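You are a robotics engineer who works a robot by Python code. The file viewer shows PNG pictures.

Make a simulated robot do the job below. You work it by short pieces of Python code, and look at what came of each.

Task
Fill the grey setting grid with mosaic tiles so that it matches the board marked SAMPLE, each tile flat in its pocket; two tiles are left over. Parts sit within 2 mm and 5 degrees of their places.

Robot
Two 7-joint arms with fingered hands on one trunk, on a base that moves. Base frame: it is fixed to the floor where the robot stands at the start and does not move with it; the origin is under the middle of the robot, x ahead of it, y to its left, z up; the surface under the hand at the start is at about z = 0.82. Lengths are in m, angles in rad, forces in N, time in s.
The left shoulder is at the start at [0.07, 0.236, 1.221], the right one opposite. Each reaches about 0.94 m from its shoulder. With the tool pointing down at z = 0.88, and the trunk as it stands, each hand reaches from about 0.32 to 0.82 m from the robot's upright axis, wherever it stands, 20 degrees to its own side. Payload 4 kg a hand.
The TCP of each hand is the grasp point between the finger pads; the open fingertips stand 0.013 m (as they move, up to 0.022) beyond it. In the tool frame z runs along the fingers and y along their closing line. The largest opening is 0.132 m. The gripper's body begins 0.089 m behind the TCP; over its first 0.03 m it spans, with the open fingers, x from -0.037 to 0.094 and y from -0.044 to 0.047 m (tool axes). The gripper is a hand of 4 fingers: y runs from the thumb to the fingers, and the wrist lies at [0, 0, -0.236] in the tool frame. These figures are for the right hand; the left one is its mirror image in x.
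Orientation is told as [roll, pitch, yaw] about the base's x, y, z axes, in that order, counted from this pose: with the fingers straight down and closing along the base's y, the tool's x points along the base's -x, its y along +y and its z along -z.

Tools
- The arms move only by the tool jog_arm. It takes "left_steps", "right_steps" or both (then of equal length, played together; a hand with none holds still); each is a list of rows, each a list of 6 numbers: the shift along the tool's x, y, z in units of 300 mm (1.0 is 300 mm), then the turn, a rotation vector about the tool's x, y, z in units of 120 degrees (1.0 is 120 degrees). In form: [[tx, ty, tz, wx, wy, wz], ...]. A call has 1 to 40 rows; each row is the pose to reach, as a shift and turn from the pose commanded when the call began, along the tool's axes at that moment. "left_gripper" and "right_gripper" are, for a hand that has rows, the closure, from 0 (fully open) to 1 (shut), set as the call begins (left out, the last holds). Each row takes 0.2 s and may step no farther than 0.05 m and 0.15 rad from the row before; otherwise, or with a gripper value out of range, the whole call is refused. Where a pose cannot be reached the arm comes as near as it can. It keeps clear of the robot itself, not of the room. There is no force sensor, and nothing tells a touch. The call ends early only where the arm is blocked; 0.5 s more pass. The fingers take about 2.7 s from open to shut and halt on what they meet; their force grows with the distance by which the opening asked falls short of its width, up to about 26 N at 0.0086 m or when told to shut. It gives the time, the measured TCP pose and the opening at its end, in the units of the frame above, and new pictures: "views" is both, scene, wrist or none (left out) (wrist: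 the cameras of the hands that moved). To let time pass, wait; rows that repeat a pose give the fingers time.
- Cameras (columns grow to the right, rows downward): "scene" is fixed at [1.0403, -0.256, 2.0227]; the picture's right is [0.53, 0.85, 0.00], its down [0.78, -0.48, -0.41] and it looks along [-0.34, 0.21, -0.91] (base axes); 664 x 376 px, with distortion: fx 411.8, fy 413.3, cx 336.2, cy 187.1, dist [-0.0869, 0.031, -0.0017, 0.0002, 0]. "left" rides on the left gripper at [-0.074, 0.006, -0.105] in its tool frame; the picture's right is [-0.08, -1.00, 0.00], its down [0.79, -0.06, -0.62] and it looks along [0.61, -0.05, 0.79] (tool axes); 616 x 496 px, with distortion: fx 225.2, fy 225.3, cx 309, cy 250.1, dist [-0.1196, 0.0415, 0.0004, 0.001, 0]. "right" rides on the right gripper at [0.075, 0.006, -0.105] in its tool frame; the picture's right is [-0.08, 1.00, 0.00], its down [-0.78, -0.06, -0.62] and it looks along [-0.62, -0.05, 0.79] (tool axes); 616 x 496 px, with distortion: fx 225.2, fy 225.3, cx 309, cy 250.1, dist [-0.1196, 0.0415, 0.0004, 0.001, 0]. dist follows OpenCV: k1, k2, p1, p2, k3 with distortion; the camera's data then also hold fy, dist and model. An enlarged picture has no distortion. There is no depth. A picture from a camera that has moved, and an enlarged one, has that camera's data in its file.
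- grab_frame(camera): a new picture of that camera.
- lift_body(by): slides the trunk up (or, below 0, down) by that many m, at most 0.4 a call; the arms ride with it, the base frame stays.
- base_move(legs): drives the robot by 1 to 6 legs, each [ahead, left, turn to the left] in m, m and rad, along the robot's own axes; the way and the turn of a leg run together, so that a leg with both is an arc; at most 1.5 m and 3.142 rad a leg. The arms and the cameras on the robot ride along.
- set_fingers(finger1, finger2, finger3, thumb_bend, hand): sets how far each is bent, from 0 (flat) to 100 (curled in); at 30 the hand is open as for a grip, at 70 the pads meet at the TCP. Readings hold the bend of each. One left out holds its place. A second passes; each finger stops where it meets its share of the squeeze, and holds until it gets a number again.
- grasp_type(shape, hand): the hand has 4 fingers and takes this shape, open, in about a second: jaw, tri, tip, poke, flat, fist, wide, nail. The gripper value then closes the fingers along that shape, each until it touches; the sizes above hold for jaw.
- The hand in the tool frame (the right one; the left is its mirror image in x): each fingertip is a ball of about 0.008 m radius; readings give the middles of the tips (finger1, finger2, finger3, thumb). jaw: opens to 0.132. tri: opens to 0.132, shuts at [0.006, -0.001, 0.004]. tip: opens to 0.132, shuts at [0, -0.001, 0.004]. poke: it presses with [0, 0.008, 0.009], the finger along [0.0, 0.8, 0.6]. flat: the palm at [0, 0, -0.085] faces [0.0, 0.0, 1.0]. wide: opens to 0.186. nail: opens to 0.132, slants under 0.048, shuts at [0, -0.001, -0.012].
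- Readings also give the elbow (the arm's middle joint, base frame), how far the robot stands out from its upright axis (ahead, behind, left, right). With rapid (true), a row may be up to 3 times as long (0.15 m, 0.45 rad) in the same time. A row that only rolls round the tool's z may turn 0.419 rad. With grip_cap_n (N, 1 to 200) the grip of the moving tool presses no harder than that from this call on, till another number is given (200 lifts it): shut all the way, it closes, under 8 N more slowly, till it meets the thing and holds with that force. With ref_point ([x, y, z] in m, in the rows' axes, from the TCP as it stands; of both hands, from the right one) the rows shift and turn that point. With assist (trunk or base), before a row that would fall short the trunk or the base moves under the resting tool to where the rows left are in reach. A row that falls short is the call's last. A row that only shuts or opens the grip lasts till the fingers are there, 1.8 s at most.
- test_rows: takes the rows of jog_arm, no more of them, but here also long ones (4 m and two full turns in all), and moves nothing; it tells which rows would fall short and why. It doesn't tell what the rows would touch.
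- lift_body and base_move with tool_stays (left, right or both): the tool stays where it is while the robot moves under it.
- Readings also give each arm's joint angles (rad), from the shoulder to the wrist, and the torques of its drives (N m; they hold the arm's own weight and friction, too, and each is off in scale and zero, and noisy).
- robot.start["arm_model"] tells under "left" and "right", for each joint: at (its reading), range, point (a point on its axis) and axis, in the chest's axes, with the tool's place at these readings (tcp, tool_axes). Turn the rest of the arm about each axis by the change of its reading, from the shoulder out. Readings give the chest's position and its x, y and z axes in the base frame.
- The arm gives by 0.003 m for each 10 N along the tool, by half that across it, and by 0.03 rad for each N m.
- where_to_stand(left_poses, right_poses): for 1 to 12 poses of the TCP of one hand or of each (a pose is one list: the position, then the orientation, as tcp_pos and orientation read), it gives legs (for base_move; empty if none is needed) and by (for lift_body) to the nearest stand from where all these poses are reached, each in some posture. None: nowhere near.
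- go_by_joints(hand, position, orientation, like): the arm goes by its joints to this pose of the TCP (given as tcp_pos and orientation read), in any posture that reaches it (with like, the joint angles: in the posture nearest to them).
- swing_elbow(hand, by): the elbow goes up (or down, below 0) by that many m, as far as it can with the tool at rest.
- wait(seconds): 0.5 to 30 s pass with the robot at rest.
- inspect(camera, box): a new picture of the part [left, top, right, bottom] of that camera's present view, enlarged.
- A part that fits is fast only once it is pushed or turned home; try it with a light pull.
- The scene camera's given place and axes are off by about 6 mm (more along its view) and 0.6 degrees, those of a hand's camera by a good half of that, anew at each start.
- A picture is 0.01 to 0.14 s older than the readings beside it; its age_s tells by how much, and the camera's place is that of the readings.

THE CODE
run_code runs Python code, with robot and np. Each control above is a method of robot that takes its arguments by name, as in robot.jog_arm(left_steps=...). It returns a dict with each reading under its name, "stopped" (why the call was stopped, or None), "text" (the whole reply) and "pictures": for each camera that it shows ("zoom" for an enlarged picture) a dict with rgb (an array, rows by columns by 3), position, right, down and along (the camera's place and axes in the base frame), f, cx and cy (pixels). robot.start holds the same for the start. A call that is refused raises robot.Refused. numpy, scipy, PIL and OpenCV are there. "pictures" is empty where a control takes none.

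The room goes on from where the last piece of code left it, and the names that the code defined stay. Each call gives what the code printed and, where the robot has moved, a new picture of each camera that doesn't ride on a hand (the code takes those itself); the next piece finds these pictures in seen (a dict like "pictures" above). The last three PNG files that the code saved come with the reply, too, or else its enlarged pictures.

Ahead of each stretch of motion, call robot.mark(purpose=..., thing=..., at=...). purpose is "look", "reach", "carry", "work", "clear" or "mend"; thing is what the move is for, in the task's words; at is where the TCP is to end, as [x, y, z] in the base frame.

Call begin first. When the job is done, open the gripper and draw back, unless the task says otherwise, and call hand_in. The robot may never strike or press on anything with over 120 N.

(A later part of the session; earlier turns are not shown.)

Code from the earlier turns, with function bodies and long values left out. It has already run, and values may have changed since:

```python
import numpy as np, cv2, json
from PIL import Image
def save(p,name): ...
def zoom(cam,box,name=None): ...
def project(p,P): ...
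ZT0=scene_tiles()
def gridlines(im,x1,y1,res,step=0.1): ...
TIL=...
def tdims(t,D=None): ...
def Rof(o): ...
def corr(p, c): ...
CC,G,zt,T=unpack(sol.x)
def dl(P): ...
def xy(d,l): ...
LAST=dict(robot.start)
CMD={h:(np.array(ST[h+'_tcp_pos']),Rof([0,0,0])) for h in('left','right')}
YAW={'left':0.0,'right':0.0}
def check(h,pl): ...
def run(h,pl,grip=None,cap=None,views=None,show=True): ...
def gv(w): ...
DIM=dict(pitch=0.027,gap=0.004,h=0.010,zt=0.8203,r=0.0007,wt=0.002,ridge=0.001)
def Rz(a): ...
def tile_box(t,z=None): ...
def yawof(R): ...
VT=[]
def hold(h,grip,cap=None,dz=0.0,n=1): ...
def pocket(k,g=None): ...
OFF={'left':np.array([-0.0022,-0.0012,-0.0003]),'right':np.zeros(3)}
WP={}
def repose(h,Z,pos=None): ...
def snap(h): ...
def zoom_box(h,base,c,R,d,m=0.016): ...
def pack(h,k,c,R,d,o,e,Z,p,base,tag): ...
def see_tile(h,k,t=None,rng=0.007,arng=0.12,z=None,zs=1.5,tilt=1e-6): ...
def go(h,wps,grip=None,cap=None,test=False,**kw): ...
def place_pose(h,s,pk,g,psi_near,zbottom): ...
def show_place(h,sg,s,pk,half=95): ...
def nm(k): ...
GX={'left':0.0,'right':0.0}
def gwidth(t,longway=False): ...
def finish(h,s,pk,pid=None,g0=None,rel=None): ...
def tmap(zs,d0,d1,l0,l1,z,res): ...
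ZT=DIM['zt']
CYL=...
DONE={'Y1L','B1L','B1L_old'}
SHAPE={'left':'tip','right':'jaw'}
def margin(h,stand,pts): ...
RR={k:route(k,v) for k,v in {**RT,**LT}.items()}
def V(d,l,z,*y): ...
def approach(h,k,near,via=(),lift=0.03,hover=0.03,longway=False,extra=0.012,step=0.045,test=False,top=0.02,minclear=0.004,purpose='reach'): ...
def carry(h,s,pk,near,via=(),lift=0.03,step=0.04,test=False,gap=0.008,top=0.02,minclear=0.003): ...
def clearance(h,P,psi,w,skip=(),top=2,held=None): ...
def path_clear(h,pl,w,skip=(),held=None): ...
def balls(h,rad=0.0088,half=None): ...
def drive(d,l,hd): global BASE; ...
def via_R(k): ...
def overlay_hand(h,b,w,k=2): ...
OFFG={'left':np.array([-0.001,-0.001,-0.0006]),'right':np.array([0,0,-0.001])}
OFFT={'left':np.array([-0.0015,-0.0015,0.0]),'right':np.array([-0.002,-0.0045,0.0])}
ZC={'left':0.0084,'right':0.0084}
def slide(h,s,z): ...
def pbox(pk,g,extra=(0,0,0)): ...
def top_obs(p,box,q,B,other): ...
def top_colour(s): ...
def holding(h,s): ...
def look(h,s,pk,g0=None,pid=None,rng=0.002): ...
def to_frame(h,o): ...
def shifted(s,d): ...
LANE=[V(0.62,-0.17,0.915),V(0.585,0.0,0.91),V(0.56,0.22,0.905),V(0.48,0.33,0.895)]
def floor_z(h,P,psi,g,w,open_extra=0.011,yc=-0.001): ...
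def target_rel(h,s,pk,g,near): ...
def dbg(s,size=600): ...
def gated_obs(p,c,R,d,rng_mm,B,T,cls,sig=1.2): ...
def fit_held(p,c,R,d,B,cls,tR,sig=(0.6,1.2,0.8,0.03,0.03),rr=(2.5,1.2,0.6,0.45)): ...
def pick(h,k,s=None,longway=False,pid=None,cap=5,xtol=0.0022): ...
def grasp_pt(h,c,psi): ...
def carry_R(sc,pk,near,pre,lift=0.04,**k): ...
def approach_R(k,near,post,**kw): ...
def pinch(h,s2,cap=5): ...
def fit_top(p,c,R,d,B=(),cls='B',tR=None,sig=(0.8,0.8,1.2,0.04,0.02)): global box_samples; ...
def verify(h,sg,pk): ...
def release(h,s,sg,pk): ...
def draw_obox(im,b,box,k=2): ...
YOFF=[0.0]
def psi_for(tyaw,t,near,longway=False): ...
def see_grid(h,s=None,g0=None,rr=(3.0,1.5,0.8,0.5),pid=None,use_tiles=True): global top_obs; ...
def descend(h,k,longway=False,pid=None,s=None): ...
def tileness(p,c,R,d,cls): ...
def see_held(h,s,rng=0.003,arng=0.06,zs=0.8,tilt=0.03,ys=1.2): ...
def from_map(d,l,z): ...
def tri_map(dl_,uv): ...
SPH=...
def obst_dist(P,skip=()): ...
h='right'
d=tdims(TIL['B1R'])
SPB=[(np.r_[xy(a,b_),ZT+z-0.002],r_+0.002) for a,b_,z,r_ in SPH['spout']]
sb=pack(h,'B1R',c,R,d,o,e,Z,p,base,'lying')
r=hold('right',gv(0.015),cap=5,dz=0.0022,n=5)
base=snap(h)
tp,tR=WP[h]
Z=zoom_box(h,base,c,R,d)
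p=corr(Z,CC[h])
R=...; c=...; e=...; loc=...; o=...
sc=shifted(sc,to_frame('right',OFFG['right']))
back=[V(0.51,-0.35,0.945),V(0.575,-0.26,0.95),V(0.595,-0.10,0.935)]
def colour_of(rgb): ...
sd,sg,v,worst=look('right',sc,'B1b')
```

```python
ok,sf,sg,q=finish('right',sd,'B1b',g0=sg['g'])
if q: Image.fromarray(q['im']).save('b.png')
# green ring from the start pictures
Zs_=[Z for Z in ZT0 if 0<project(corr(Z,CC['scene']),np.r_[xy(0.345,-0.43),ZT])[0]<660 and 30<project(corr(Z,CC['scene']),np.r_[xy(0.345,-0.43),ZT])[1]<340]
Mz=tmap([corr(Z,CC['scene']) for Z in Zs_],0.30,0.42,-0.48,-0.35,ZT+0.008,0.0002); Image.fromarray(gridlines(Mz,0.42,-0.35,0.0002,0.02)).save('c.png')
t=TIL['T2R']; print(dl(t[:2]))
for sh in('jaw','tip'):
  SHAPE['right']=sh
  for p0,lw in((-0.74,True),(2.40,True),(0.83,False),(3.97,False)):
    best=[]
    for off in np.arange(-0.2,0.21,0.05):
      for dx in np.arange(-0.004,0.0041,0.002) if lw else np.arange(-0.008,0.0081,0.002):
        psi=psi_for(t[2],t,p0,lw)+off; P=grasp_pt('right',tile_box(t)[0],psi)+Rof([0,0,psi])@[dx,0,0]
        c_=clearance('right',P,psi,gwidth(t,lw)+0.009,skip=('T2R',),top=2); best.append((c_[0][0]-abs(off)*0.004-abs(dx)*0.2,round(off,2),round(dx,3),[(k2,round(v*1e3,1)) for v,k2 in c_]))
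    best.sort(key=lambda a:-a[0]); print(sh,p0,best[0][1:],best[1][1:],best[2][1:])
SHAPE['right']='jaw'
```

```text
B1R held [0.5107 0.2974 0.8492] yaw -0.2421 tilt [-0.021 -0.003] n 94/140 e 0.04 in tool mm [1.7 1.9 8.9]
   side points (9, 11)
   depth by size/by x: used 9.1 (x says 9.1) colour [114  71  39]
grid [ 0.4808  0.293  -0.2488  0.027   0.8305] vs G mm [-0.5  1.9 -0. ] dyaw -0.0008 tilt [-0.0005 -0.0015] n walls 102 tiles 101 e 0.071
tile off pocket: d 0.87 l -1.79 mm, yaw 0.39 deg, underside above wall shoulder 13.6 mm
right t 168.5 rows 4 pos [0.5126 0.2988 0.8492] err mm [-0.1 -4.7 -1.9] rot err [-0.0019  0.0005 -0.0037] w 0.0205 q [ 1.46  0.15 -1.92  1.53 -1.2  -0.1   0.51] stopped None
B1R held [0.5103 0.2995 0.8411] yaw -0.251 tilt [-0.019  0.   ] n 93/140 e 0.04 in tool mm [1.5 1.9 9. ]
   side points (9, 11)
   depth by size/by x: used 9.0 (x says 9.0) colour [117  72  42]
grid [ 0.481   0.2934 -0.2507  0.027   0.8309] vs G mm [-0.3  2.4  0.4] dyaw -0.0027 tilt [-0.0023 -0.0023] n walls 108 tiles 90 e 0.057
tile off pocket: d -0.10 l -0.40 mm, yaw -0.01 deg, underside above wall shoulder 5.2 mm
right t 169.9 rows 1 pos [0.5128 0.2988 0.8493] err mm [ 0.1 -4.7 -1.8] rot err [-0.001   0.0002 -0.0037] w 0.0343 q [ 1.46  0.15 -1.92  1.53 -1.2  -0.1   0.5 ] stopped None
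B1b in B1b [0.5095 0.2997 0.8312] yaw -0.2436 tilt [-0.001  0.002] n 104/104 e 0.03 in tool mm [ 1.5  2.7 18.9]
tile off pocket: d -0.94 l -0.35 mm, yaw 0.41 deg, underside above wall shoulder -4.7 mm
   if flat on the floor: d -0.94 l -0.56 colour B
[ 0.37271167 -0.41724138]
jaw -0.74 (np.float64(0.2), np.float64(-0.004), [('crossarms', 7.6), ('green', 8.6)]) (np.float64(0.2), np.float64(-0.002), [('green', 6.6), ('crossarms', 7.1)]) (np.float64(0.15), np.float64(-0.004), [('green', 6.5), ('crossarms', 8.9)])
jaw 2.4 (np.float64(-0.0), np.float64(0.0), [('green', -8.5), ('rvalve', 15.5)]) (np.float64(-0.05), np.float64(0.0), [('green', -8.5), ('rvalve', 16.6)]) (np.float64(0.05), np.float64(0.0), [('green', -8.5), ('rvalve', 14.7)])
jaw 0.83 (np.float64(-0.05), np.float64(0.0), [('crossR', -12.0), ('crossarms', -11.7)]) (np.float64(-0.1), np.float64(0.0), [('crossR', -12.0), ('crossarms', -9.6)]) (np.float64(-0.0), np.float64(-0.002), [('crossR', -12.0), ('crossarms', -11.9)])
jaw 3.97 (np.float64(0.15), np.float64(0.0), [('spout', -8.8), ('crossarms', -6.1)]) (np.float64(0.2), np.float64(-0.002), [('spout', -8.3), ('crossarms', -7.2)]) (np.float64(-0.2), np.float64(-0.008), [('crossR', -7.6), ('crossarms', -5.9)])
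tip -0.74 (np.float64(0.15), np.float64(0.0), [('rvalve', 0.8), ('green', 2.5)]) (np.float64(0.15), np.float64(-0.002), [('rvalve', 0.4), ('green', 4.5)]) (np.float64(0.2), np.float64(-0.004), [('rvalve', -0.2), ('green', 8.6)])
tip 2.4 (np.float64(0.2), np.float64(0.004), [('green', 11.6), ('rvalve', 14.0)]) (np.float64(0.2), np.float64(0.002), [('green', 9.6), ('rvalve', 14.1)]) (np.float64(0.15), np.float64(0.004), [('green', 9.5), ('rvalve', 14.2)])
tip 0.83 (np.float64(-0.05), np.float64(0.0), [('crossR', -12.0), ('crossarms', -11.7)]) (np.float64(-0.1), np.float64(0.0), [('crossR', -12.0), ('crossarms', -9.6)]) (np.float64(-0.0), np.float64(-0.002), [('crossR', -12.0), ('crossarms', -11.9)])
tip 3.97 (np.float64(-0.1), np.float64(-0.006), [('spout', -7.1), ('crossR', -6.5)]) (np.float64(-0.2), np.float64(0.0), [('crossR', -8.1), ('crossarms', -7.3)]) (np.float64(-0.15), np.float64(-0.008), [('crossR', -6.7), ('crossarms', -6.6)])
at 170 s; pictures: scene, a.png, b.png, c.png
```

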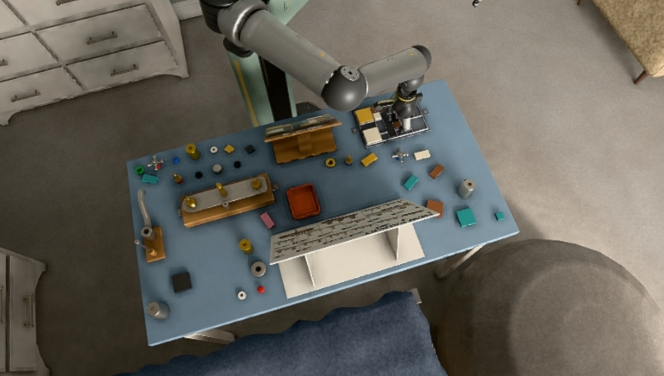

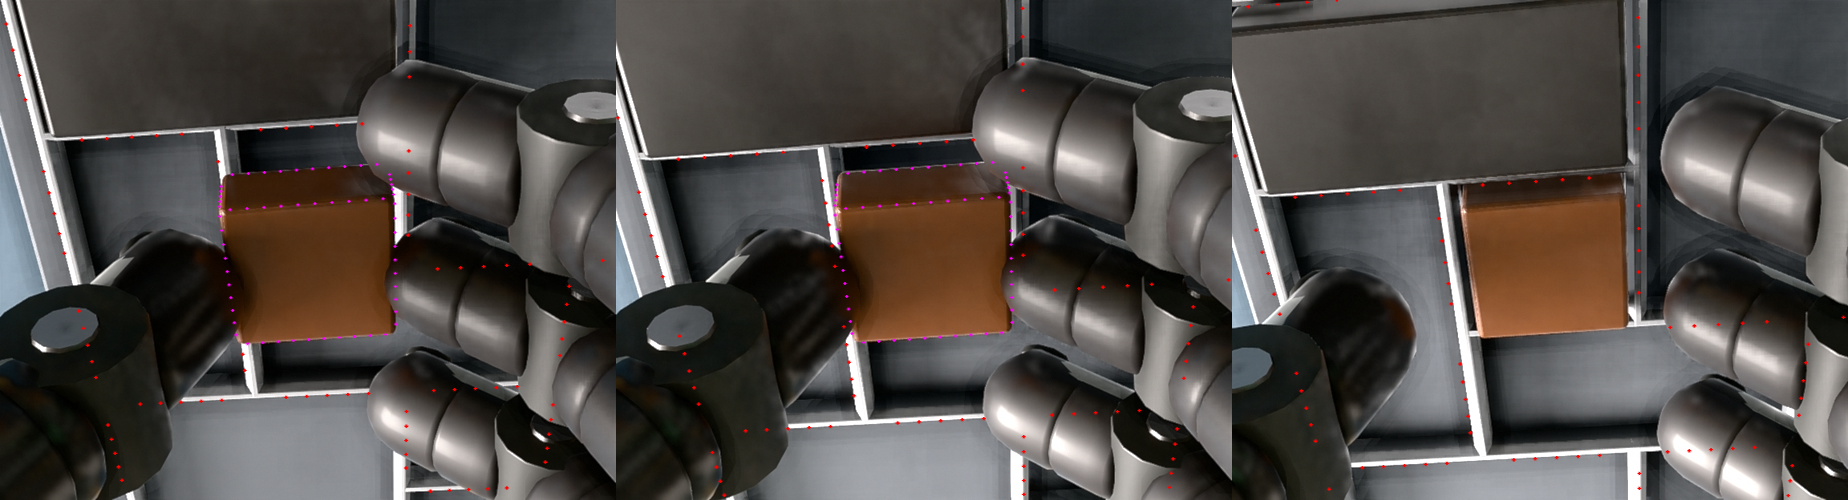

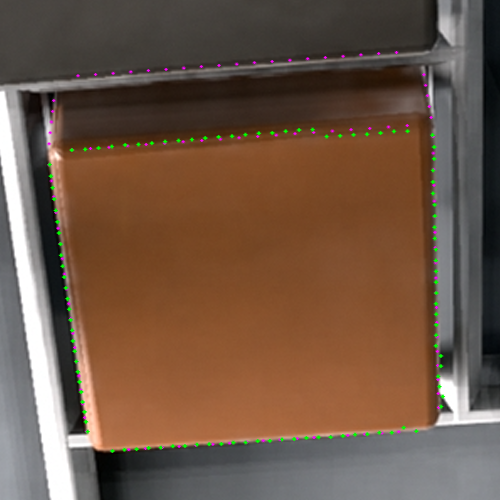

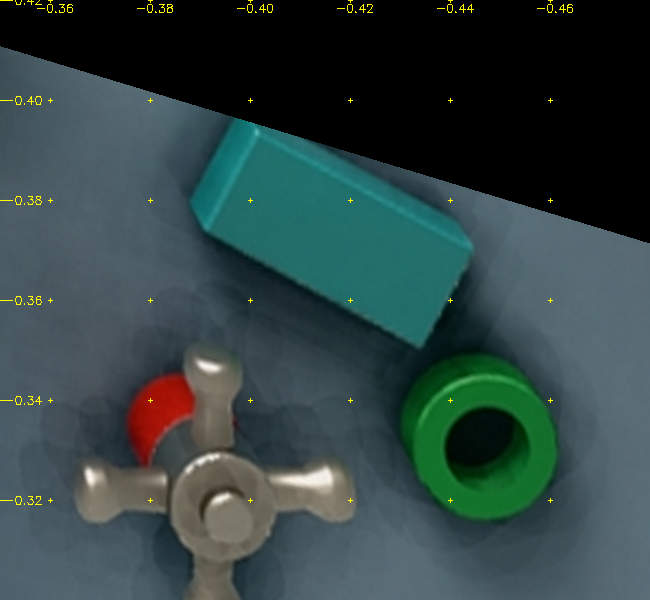

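```python
CYL['green']=(0.3306,-0.4474,0.0145,0.010)
st=(-0.02,0.28,0.4,0.1); print({k:int(margin('right',st,RR[k]).min()*1e3) for k in('D1N','Y1R','T2R')})
go('right',[(WP['right'][0]+[0,0,0.055],YAW['right'])],step=0.025)
robot.mark(purpose='reach',thing=nm('T2R'),at=[float(a) for a in tile_box(TIL['T2R'])[0]+[0,0,0.008]])
keepO={h:OFF[h].copy() for h in OFF}
r=drive(*st[:3])
sg=see_grid('right',rr=(5,3,1.5,0.8,0.5),pid='right10'); save(snap('right'),'a.png')
t=TIL['T2R']
for off in(0.08,0.12,0.16):
    for dx in(0,-0.0015):
        psi=psi_for(t[2],t,-0.74,True)+off; P=grasp_pt('right',tile_box(t)[0],psi)+Rof([0,0,psi])@[dx,0,0]
        print(off,dx,[(k2,round(v*1e3,1)) for v,k2 in clearance('right',P,psi,0.060,skip=('T2R',),top=3)])
```

```text
{'D1N': 68, 'Y1R': 104, 'T2R': 93}
right t 171.2 rows 4 pos [0.5128 0.2993 0.9048] err mm [ 0.1 -4.2 -1.3] rot err [-0.001   0.0002 -0.0037] w 0.0346 q [ 1.59  0.17 -1.92  1.63 -1.23 -0.    0.58] stopped None
leg [0.03  0.183] -0.301
heading 0.1473274797842511 0.147 wanted [0.04989486 0.27624356 0.15      ]
base [0.0571, 0.2774, 0.147] chest [0.0554, 0.2777, 1.3196] [ 0.9892  0.1468 -0.0038] stopped None
left pos [0.4391 0.797  1.0108] err [-2.2 -1.2  0.5] rot err [-0.0049  0.0015  0.0013]
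right pos [0.5308 0.3414 0.9053] err [-0.2 -3.  -0.8] rot err [-0.0043  0.0026 -0.0017]
grid [ 0.4804  0.2925 -0.2502  0.027   0.8302] vs G mm [-0.9  1.5 -0.3] dyaw -0.0021 tilt [ 0.0009 -0.0033] n walls 138 tiles 92 e 0.042
0.08 0 [('green', 2.6), ('crossarms', 10.0), ('rvalve', 12.6)]
0.08 -0.0015 [('green', 4.1), ('crossarms', 10.3), ('rvalve', 12.9)]
0.12 0 [('green', 4.1), ('crossarms', 9.0), ('rvalve', 12.3)]
0.12 -0.0015 [('green', 5.6), ('crossarms', 9.3), ('rvalve', 12.4)]
0.16 0 [('green', 5.7), ('crossarms', 8.0), ('rvalve', 12.3)]
0.16 -0.0015 [('green', 7.2), ('crossarms', 8.3), ('rvalve', 12.3)]
at 173 s; pictures: scene, a.png
```

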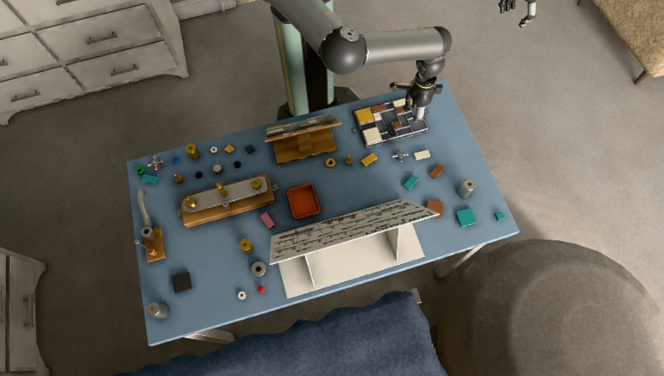

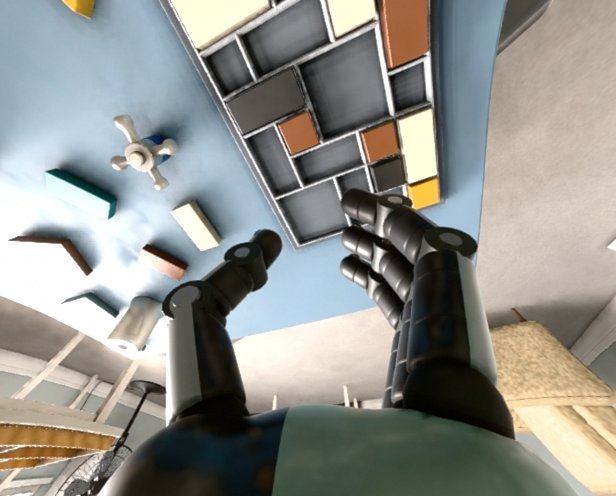

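```python
YOFF[0]=0.14; GX['right']=0.001
to_frame('right',OFFT['right'])
ways={'over':[V(0.44,0.32,0.99),V(0.44,0.22,1.015),V(0.44,-0.03,1.015),V(0.40,-0.25,0.95),V(0.38,-0.38,0.93)],
      'lane':[V(0.53,0.33,0.91),V(0.56,0.2,0.92),V(0.56,-0.02,0.955),V(0.50,-0.12,0.965),V(0.41,-0.25,0.945),V(0.38,-0.38,0.93)]}
for n_,via in ways.items():
    print(n_); pl=approach('right','T2R',-0.6,via=via,lift=0,top=0.05,hover=0.036,extra=0.010,longway=True,step=0.048,test=True)
```

```text
over
approach T2R psi -0.6 clearance 3 mm to sample at row 12/22 right hand would fall short: row 10, 11, 12, 13, 14, 15, 16, 17, 18, 19, 20, 21, 22 (row 10: joint 3, 5 at its end (1 is at the shoulder); short by 0.018 m and 0.035 rad; another posture of the arm reaches the last pose; with assist the robot looks for a place from which the rows are in reach)
lane
approach T2R psi -0.6 clearance 13 mm to crossarms at row 22/23 every row is in reach
at 173 s; pictures: scene
```

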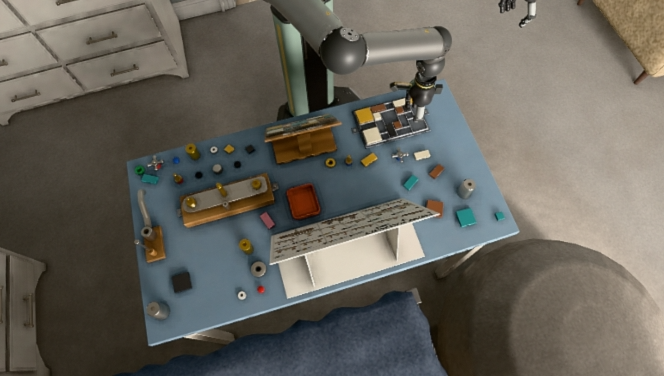

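```python
approach('right','T2R',-0.6,via=ways['lane'],lift=0,top=0.05,hover=0.036,extra=0.010,longway=True,step=0.048)
sa=see_tile('right','T2R'); Image.fromarray(sa['im']).save('a.png')
im=overlay_hand('right',sa['base'],LAST['right_width'])
for S in SPH.values():
    for a,b_,z,r_ in S:
        uv=project(sa['base'],np.r_[xy(a,b_),ZT+z])
        if abs(uv).max()<1000: cv2.circle(im,tuple(np.round(uv*2+0.5).astype(int)),3,(255,255,0),-1)
Image.fromarray(im).save('b.png')
```

```text
approach T2R psi -0.6 clearance 13 mm to crossarms at row 22/23 every row is in reach
right t 178.9 rows 23 pos [ 0.2556 -0.4959  0.8693] err mm [-4.6 -2.8  0.7] rot err [ 0.0009  0.003  -0.0005] w 0.0589 q [ 1.29  1.93 -2.03  1.21 -0.91  0.33  0.13] stopped None
T2R lying [ 0.2609 -0.495   0.8254] yaw -2.3149 tilt [-0. -0.] n 110/141 e 0.03 in tool mm [-0.7  1.7 43.2]
at 179 s; pictures: scene, a.png, b.png
```

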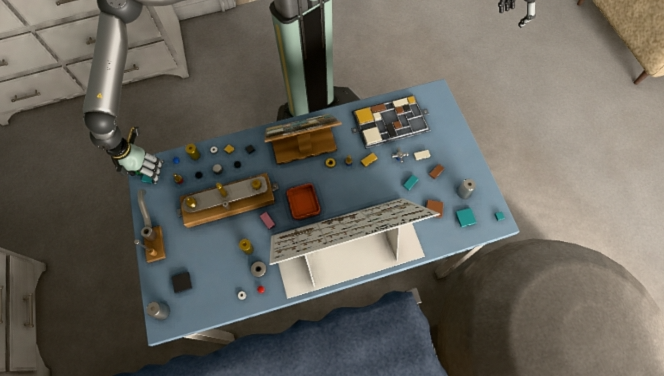

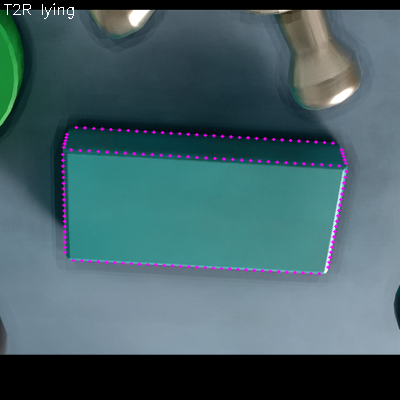

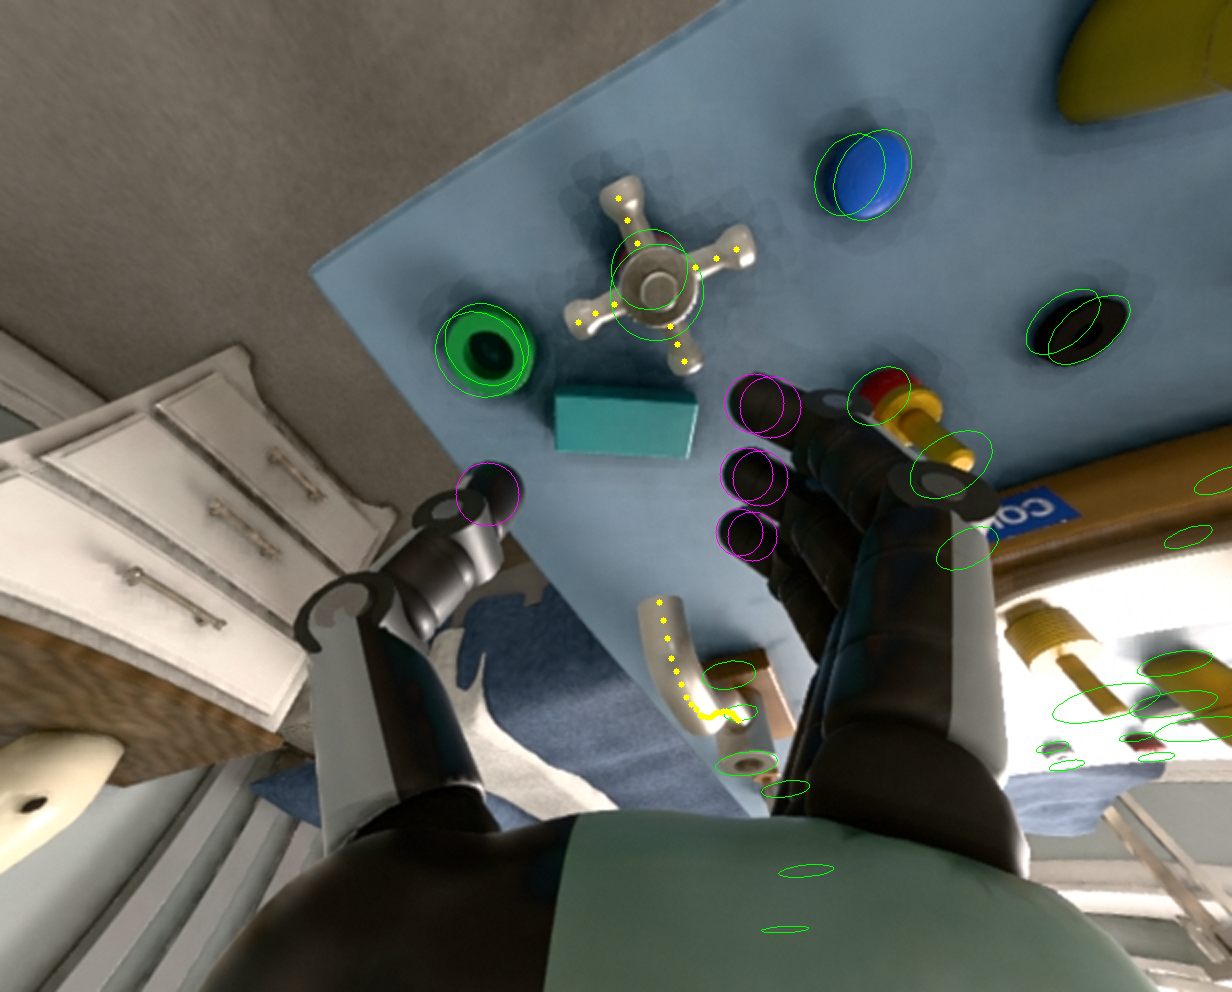

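```python
_balls=balls; EXTRA=[]
def balls(h,rad=0.0088,half=None): return _balls(h,rad,half)+EXTRA
EXTRA[:]=[(np.r_[xy(a,b_),ZT+z],r_+0.002) for a,b_,z,r_ in SPH['crossarms']]
def descend(h,k,longway=False,pid=None,s=None):
    s=s or see_tile(h,k); t=TIL[k]
    assert s['e']<0.2 and len(s['o']['S'])>0.6*s['o']['n'],'poor fit'
    if pid: VT.append(dict(cam=h,p=repose(h,s['Z'],WP[h+'_read']),k=k,o=s['o'],pid=pid))
    ey=yawof(WP[h][1]@CMD[h][1].T)
    zr=DIM['zt']+DIM['h']/2+0.6*(WP[h][0][2]-WP[h+'_read'][2])
    zc=0.5*s['c'][2]+0.5*zr; v=s['c']-s['p']['position']; c=s['c']+v*(zc-s['c'][2])/v[2]
    psi=psi_for(yawof(s['R']),t,YAW[h],longway); P=grasp_pt(h,c,psi); psi-=ey*0.5
    go(h,[([P[0],P[1],P[2]+0.018],psi),(P,psi)],step=0.011,blend=0.005)
    s2=see_tile(h,k,t=list(c[:2])+[yawof(s['R'])]+t[3:],z=P[2]-ZC[h]-DIM['h']/2,rng=0.004,arng=0.03,zs=0.3 if t[3]==1 else 0.6)
    print('   TCP height by the readings',round(WP[h+'_read'][2],4))
    return s,s2
sc=pick('right','T2R',s=sa,longway=True,pid='right11',cap=5)
YOFF[0]=0; GX['right']=0.0; EXTRA[:]=[]
sc=shifted(sc,to_frame('right',OFFG['right']))
BACK2=[V(0.41,-0.25,0.945),V(0.50,-0.12,0.965),V(0.56,-0.02,0.955),V(0.56,0.2,0.92),V(0.49,0.32,0.90)]
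for near in(-0.1,3.0): carry('right',sc,'T2b',near,via=[V(0.38,-0.38,0.925)]+BACK2,lift=0.07,test=True)
```

```text
right t 180.2 rows 5 pos [ 0.261  -0.494   0.8339] err mm [-2.3 -2.3  1.2] rot err [ 0.0025  0.0019 -0.0036] w 0.0589 q [ 1.33  1.85 -2.19  1.16 -0.78  0.37  0.19] stopped None
T2R lying [ 0.2608 -0.4942  0.823 ] yaw -2.3153 tilt [-0.  0.] n 105/141 e 0.12 in tool mm [ 1.6 -0.6  9.7]
   TCP height by the readings 0.834
adjust
right t 180.6 rows 1 pos [ 0.2611 -0.4938  0.8337] err mm [-2.  -3.   1.8] rot err [ 0.003  -0.0009 -0.0026] w 0.0589 q [ 1.33  1.85 -2.2   1.16 -0.78  0.38  0.19] stopped None
T2R lying [ 0.2607 -0.4935  0.8223] yaw -2.3174 tilt [-0.  0.] n 104/141 e 0.13 in tool mm [ 1.5 -0.8  9.6]
right t 182.2 rows 5 pos [ 0.2625 -0.4942  0.8347] err mm [-0.6 -3.4  2.8] rot err [ 0.0019 -0.0025 -0.0026] w 0.0445 q [ 1.33  1.86 -2.2   1.16 -0.78  0.37  0.19] stopped None
[[0.0229, 0.0303, 0.0051], [-0.0005, 0.0319, 0.0058], [-0.0232, 0.0284, 0.0048], [0.0001, -0.032, 0.003]] [57.0, 55.0, 57.0, 57.0]
T2R held [ 0.2623 -0.4904  0.8222] yaw -2.2974 tilt [0.001 0.022] n 127/188 e 0.1 in tool mm [2.  2.7 9.6]
   side points (10, 15)
carry T2R psi -0.12 release 5.4 mm over the shoulder; clearance 4 mm to crossarms at row 0/27 every row is in reach
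carry T2R psi 3.02 release 5.4 mm over the shoulder; clearance 4 mm to crossarms at row 0/30 right hand would fall short: row 27, 28, 29, 30, 31 (row 27: joint 5, 7 at its end (1 is at the shoulder); short by 0.01 m and 1.92 rad; another posture of the arm reaches the last pose; with assist the robot looks for a place from which the rows are in reach)
at 182 s; pictures: scene, b.png
```

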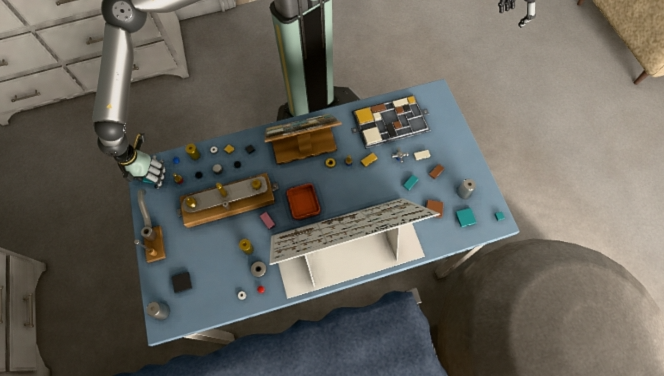

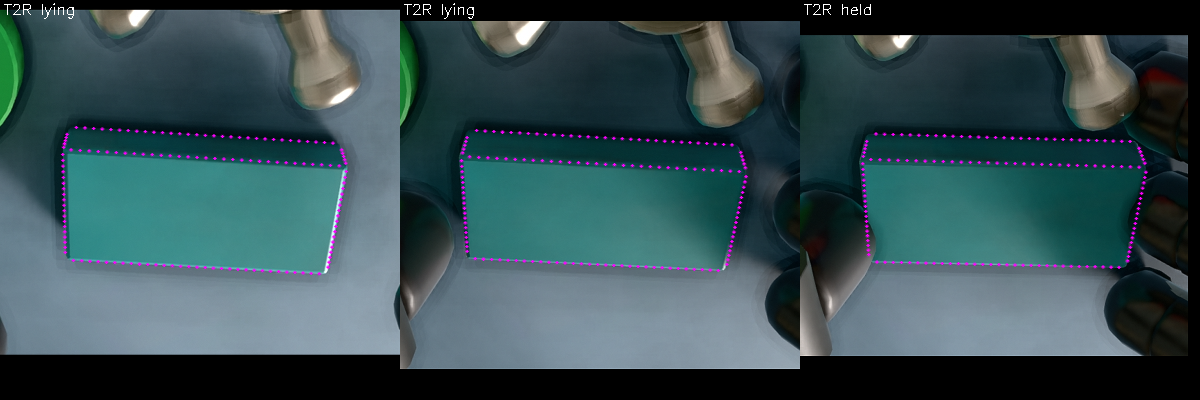

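```python
tp,tR=WP['right']; base=snap('right'); Zb=repose('right',zoom('right',[300,150,410,238],'a.png')); p=corr(Zb,CC['right'])
knob=np.r_[xy(0.3555,-0.387),ZT+0.022]+(OFFG['right']-OFFT['right'])
print('knob in tool',np.round(tR.T@(knob-tp)*1e3,1),project(p,knob),LAST['right_fingertips'][0])
away=tR@[-0.006,0.004,0]; cur=CMD['right'][0]+OFF['right']
pl0=[(CMD['right'][0]+away*0.5+[0,0,0.004],YAW['right']),(CMD['right'][0]+away+[0,0,0.012],YAW['right'])]
via=[tuple(cur+away*1.3+[0,0,0.07])+(YAW['right'],),V(0.385,-0.38,0.925)]+BACK2
pl=carry('right',sc,'T2b',-0.12,via=via,lift=0,test=True)
pl=pl0+[q for q in pl if np.linalg.norm(q[0]-CMD['right'][0])>0.02]
print(path_clear('right',pl,0.046,skip=('T2R',),held=sc),check('right',pl),len(pl))
for q in pl[:4]: print(np.round((q[0]-CMD['right'][0])*1e3,1),[(k2,round(v*1e3,1)) for v,k2 in clearance('right',q[0]+OFFT['right'],q[1],0.044,skip=('T2R',),top=2,held=sc)])
```

```text
knob in tool [ 28.8  17.6 -10.1] [234.06559313 329.99054516] [0.0229, 0.0303, 0.0051]
carry T2R psi -0.12 release 5.4 mm over the shoulder; clearance 6 mm to crossarms at row 0/26 every row is in reach
('clearance 4 mm to crossarms at row 2/29', 0.0049499354033669726) every row is in reach 29
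[ 3.6 -0.1  4. ] [('crossarms', 6.2), ('rvalve', 12.4)]
[ 7.2 -0.1 12. ] [('crossarms', 6.4), ('rvalve', 12.8)]
[ 3.1 -0.1 22.9] [('crossarms', 4.0), ('rvalve', 17.2)]
[ 8.3  0.8 61. ] [('spout', 28.0), ('rvalve', 34.6)]
at 182 s; pictures: scene, a.png
```

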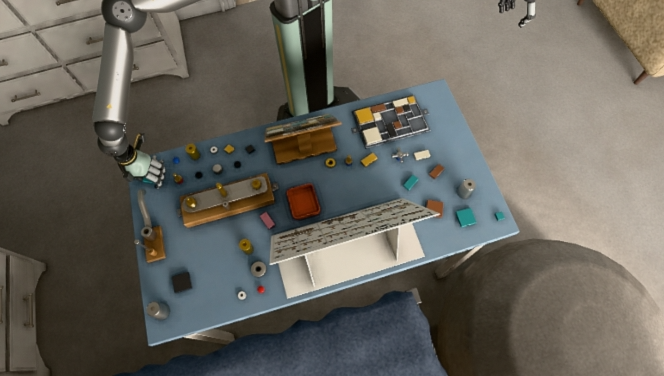

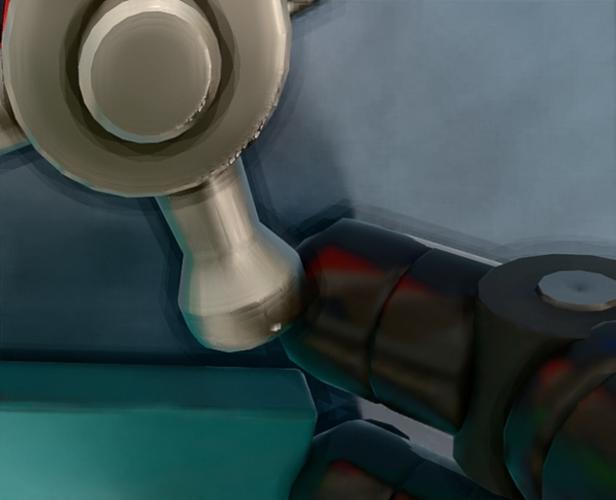

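```python
pl[2]=(CMD['right'][0]+away*1.2+[0,0,0.03],YAW['right'])
print(path_clear('right',pl,0.046,skip=('T2R',),held=sc),check('right',pl))
P=pocket('T2b'); robot.mark(purpose='carry',thing=nm('T2R'),at=[P[0],P[1],0.85]); DONE.add('T2R')
run('right',pl); print(LAST['right_fingertips'])
sd,sg,v,worst=look('right',sc,'T2b'); Image.fromarray(np.hstack([show_place('right',sg,sd,'T2b',100),dbg(sd,500)])).save('a.png'); zoom('scene',[120,135,215,215],'b.png')
```

```text
('clearance 7 mm to crossarms at row 1/29', 0.007481459005317681) every row is in reach
right t 189.2 rows 29 pos [0.4647 0.2077 0.8599] err mm [ 1.3 -4.8  0.7] rot err [-0.0016  0.0032 -0.0022] w 0.0428 q [ 1.47  0.54 -1.94  2.02 -1.22 -0.26  1.73] stopped None
[[0.0237, 0.0289, 0.0048], [-0.0005, 0.0319, 0.0058], [-0.0233, 0.0282, 0.0049], [0.0002, -0.0317, 0.0042]]
T2R held [0.4615 0.2122 0.8477] yaw -1.7982 tilt [0.014 0.004] n 131/188 e 0.11 in tool mm [ 2.   2.5 10.5]
   side points (11, 14)
   depth by size/by x: used 10.3 (x says 10.3) colour [107 161 157]
grid [ 0.4793  0.2937 -0.2466  0.027   0.8298] vs G mm [-2.   2.7 -0.8] dyaw 0.0014 tilt [ 0.0022 -0.0008] n walls 67 tiles 146 e 0.06
tile off pocket: d 2.50 l -2.37 mm, yaw 1.10 deg, underside above wall shoulder 13.1 mm
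at 189 s; pictures: scene, a.png, b.png
```

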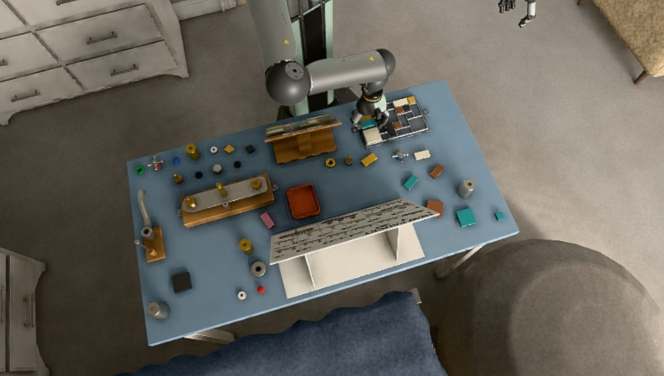

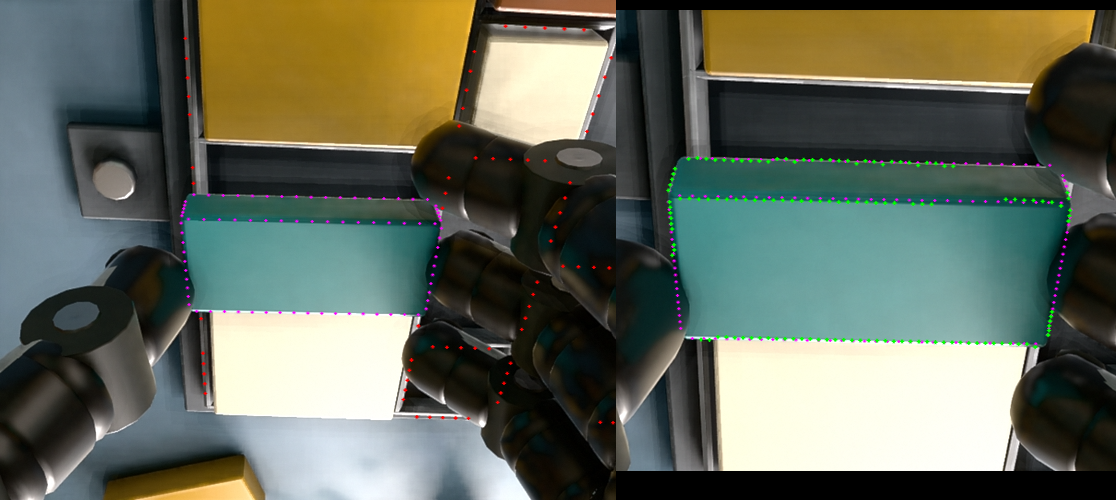

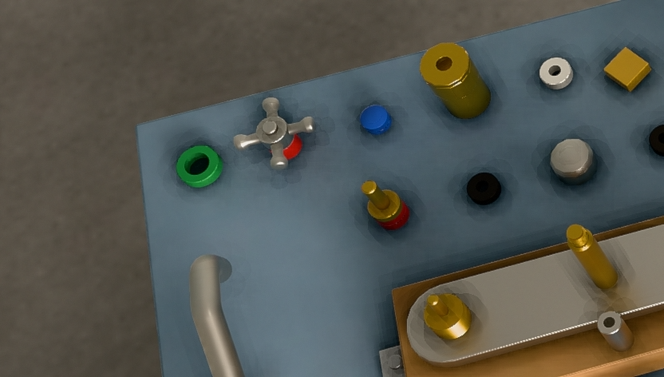

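```python
ok,sf,sg,q=finish('right',sd,'T2b',g0=sg['g'])
if q: Image.fromarray(q['im']).save('b.png')
if ok:
    to_frame('right',OFFT['right'])
    GO2=[V(0.50,0.31,0.905),V(0.56,0.2,0.92),V(0.56,-0.02,0.95),V(0.52,-0.11,0.96)]
    for k,near in(('Y1R',0.39),('Y1R',-1.18),('D1N',1.70),('D1N',-1.44)):
        t=TIL[k]; psi=psi_for(t[2],t,near); print(k,[(k2,round(v*1e3,1)) for v,k2 in clearance('right',grasp_pt('right',tile_box(t)[0],psi),psi,0.034,skip=(k,),top=3)])
        approach('right',k,near,via=GO2+[V(0.42,-0.145,0.95)],lift=0.035,top=0.04,hover=0.032,extra=0.011,step=0.048,test=True)
```

```text
T2R held [0.4616 0.2121 0.8475] yaw -1.7948 tilt [ 0.024 -0.011] n 139/188 e 0.09 in tool mm [ 1.9  2.4 10.7]
   side points (10, 14)
   depth by size/by x: used 10.4 (x says 10.2) colour [ 98 150 148]
grid [ 0.4794  0.294  -0.2474  0.027   0.8293] vs G mm [-1.9  3.  -1.3] dyaw 0.0006 tilt [ 0.001 -0.   ] n walls 68 tiles 145 e 0.042
tile off pocket: d 2.56 l -2.68 mm, yaw 1.34 deg, underside above wall shoulder 13.6 mm
right t 190.4 rows 4 pos [0.4628 0.2117 0.8498] err mm [ 1.3 -3.9 -0.1] rot err [0.0006 0.004  0.0022] w 0.0428 q [ 1.44  0.52 -1.95  2.   -1.21 -0.28  1.74] stopped None
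T2R held [0.4599 0.2153 0.8381] yaw -1.8072 tilt [ 0.033 -0.021] n 143/188 e 0.06 in tool mm [ 1.8  2.4 10.8]
   side points (11, 13)
   depth by size/by x: used 10.3 (x says 10.1) colour [100 151 147]
grid [ 0.4807  0.293  -0.2481  0.027   0.8301] vs G mm [-0.6  1.9 -0.5] dyaw -0.0001 tilt [0. 0.] n walls 74 tiles 139 e 0.037
tile off pocket: d -1.39 l 0.70 mm, yaw 0.67 deg, underside above wall shoulder 3.5 mm
right t 190.8 rows 1 pos [0.4616 0.2104 0.8496] err mm [-1.1 -4.2 -1.1] rot err [-0.002   0.0064 -0.0011] w 0.0428 q [ 1.44  0.53 -1.95  2.   -1.21 -0.28  1.76] stopped None
T2R held [0.4609 0.2143 0.8391] yaw -1.8208 tilt [ 0.041 -0.027] n 150/188 e 0.04 in tool mm [ 1.9  2.4 10.5]
   side points (11, 16)
   depth by size/by x: used 10.3 (x says 10.1) colour [102 155 150]
grid [ 0.4812  0.2931 -0.2478  0.027   0.8306] vs G mm [-0.1  2.1  0. ] dyaw 0.0002 tilt [ 0.0008 -0.0004] n walls 74 tiles 152 e 0.046
tile off pocket: d -0.58 l -0.30 mm, yaw -0.13 deg, underside above wall shoulder 3.9 mm
right t 192.5 rows 1 pos [0.4632 0.2105 0.851 ] err mm [ 0.5 -4.1  0.3] rot err [-0.001   0.0062 -0.0011] w 0.0626 q [ 1.45  0.53 -1.95  2.01 -1.21 -0.28  1.75] stopped None
T2b in T2b [0.4609 0.2145 0.8307] yaw -0.2379 tilt [0.047 0.015] n 135/136 e 0.06 in tool mm [ 1.9  2.6 19. ]
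tile off pocket: d -0.45 l -0.11 mm, yaw 0.57 deg, underside above wall shoulder -4.9 mm
   if flat on the floor: d -0.73 l -0.12 colour T
Y1R [('D1N', 10.7), ('wr2', 15.6), ('scap2', 22.5)]
approach Y1R psi 0.39 clearance 22 mm to gridtop at row 1/20 every row is in reach
Y1R [('br1', 1.3), ('D1N', 3.2), ('wr2', 11.4)]
approach Y1R psi -1.18 clearance 22 mm to gridtop at row 1/20 every row is in reach
D1N [('Y1R', 8.6), ('sample', 17.6), ('br1', 41.6)]
approach D1N psi 1.7 clearance 19 mm to sample at row 5/20 every row is in reach
D1N [('sample', 5.9), ('br1', 21.7), ('sbase', 25.2)]
approach D1N psi -1.44 clearance 2 mm to sample at row 18/20 every row is in reach
at 193 s; pictures: scene, a.png, b.png
```

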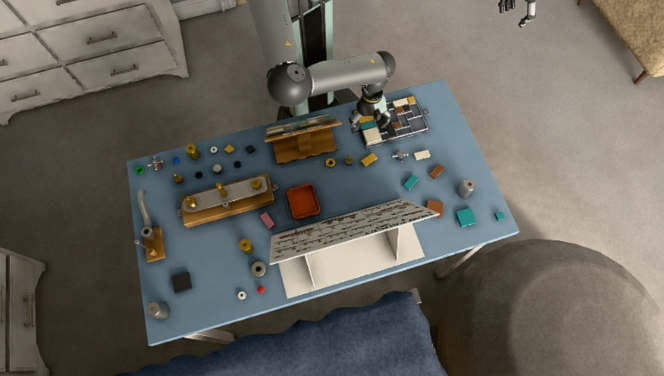

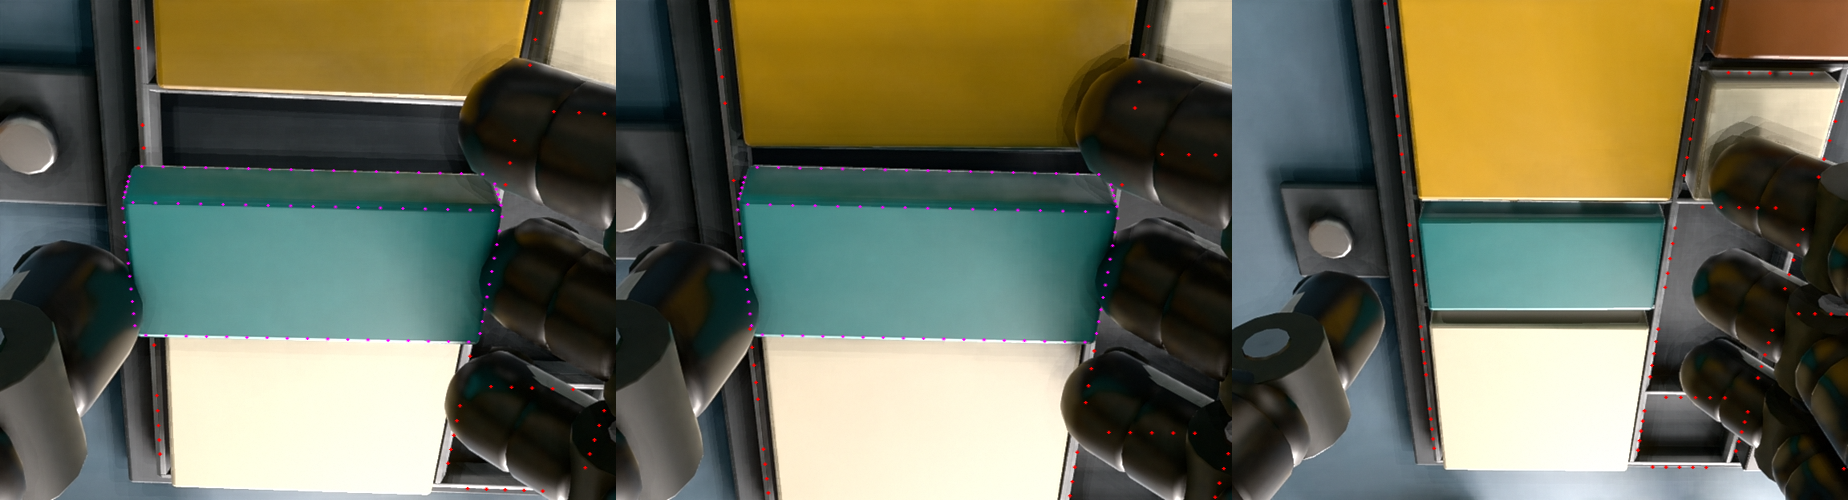

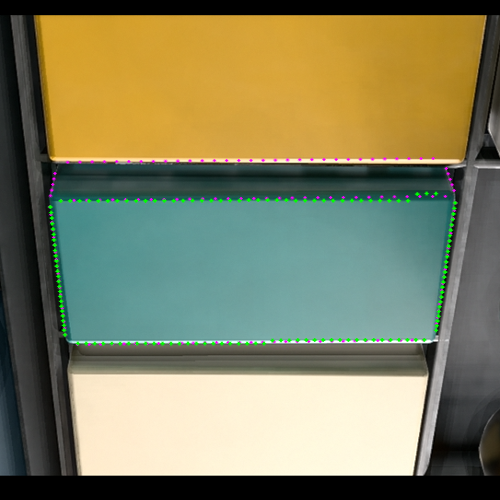

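```python
def lower(h,s,sg,pk,zrel,step=0.006):
    P,psi=place_pose(h,s,pk,sg['g'],YAW[h],sg['g'][4]+zrel); cur=WP[h][0]
    P[:2]=cur[:2]+xy(*(dl(P[:2]-cur[:2])*[0.77,0.87]))
    return go(h,[([P[0],P[1],cur[2]+(P[2]-cur[2])*0.4],psi),(P,psi)],step=step,blend=0.002)
OFFT['right']=np.array([-0.0015,-0.003,0.0]); to_frame('right',OFFT['right'])
approach('right','Y1R',0.39,via=GO2+[V(0.42,-0.145,0.95)],lift=0.035,top=0.04,hover=0.032,extra=0.011,step=0.048)
sa=see_tile('right','Y1R'); Image.fromarray(sa['im']).save('a.png'); Image.fromarray(overlay_hand('right',sa['base'],LAST['right_width'])).save('b.png')
```

```text
approach Y1R psi 0.39 clearance 22 mm to gridtop at row 1/20 every row is in reach
right t 197.7 rows 20 pos [ 0.2947 -0.2267  0.8642] err mm [-1.5 -4.1 -0.4] rot err [-0.003   0.002  -0.0036] w 0.0347 q [ 1.26  2.04 -1.95  2.16 -0.93 -0.23 -0.22] stopped None
Y1R lying [ 0.2945 -0.2238  0.8253] yaw -1.1872 tilt [-0.  0.] n 86/105 e 0.01 in tool mm [-0.6  1.8 39.2]
at 198 s; pictures: scene, a.png, b.png
```

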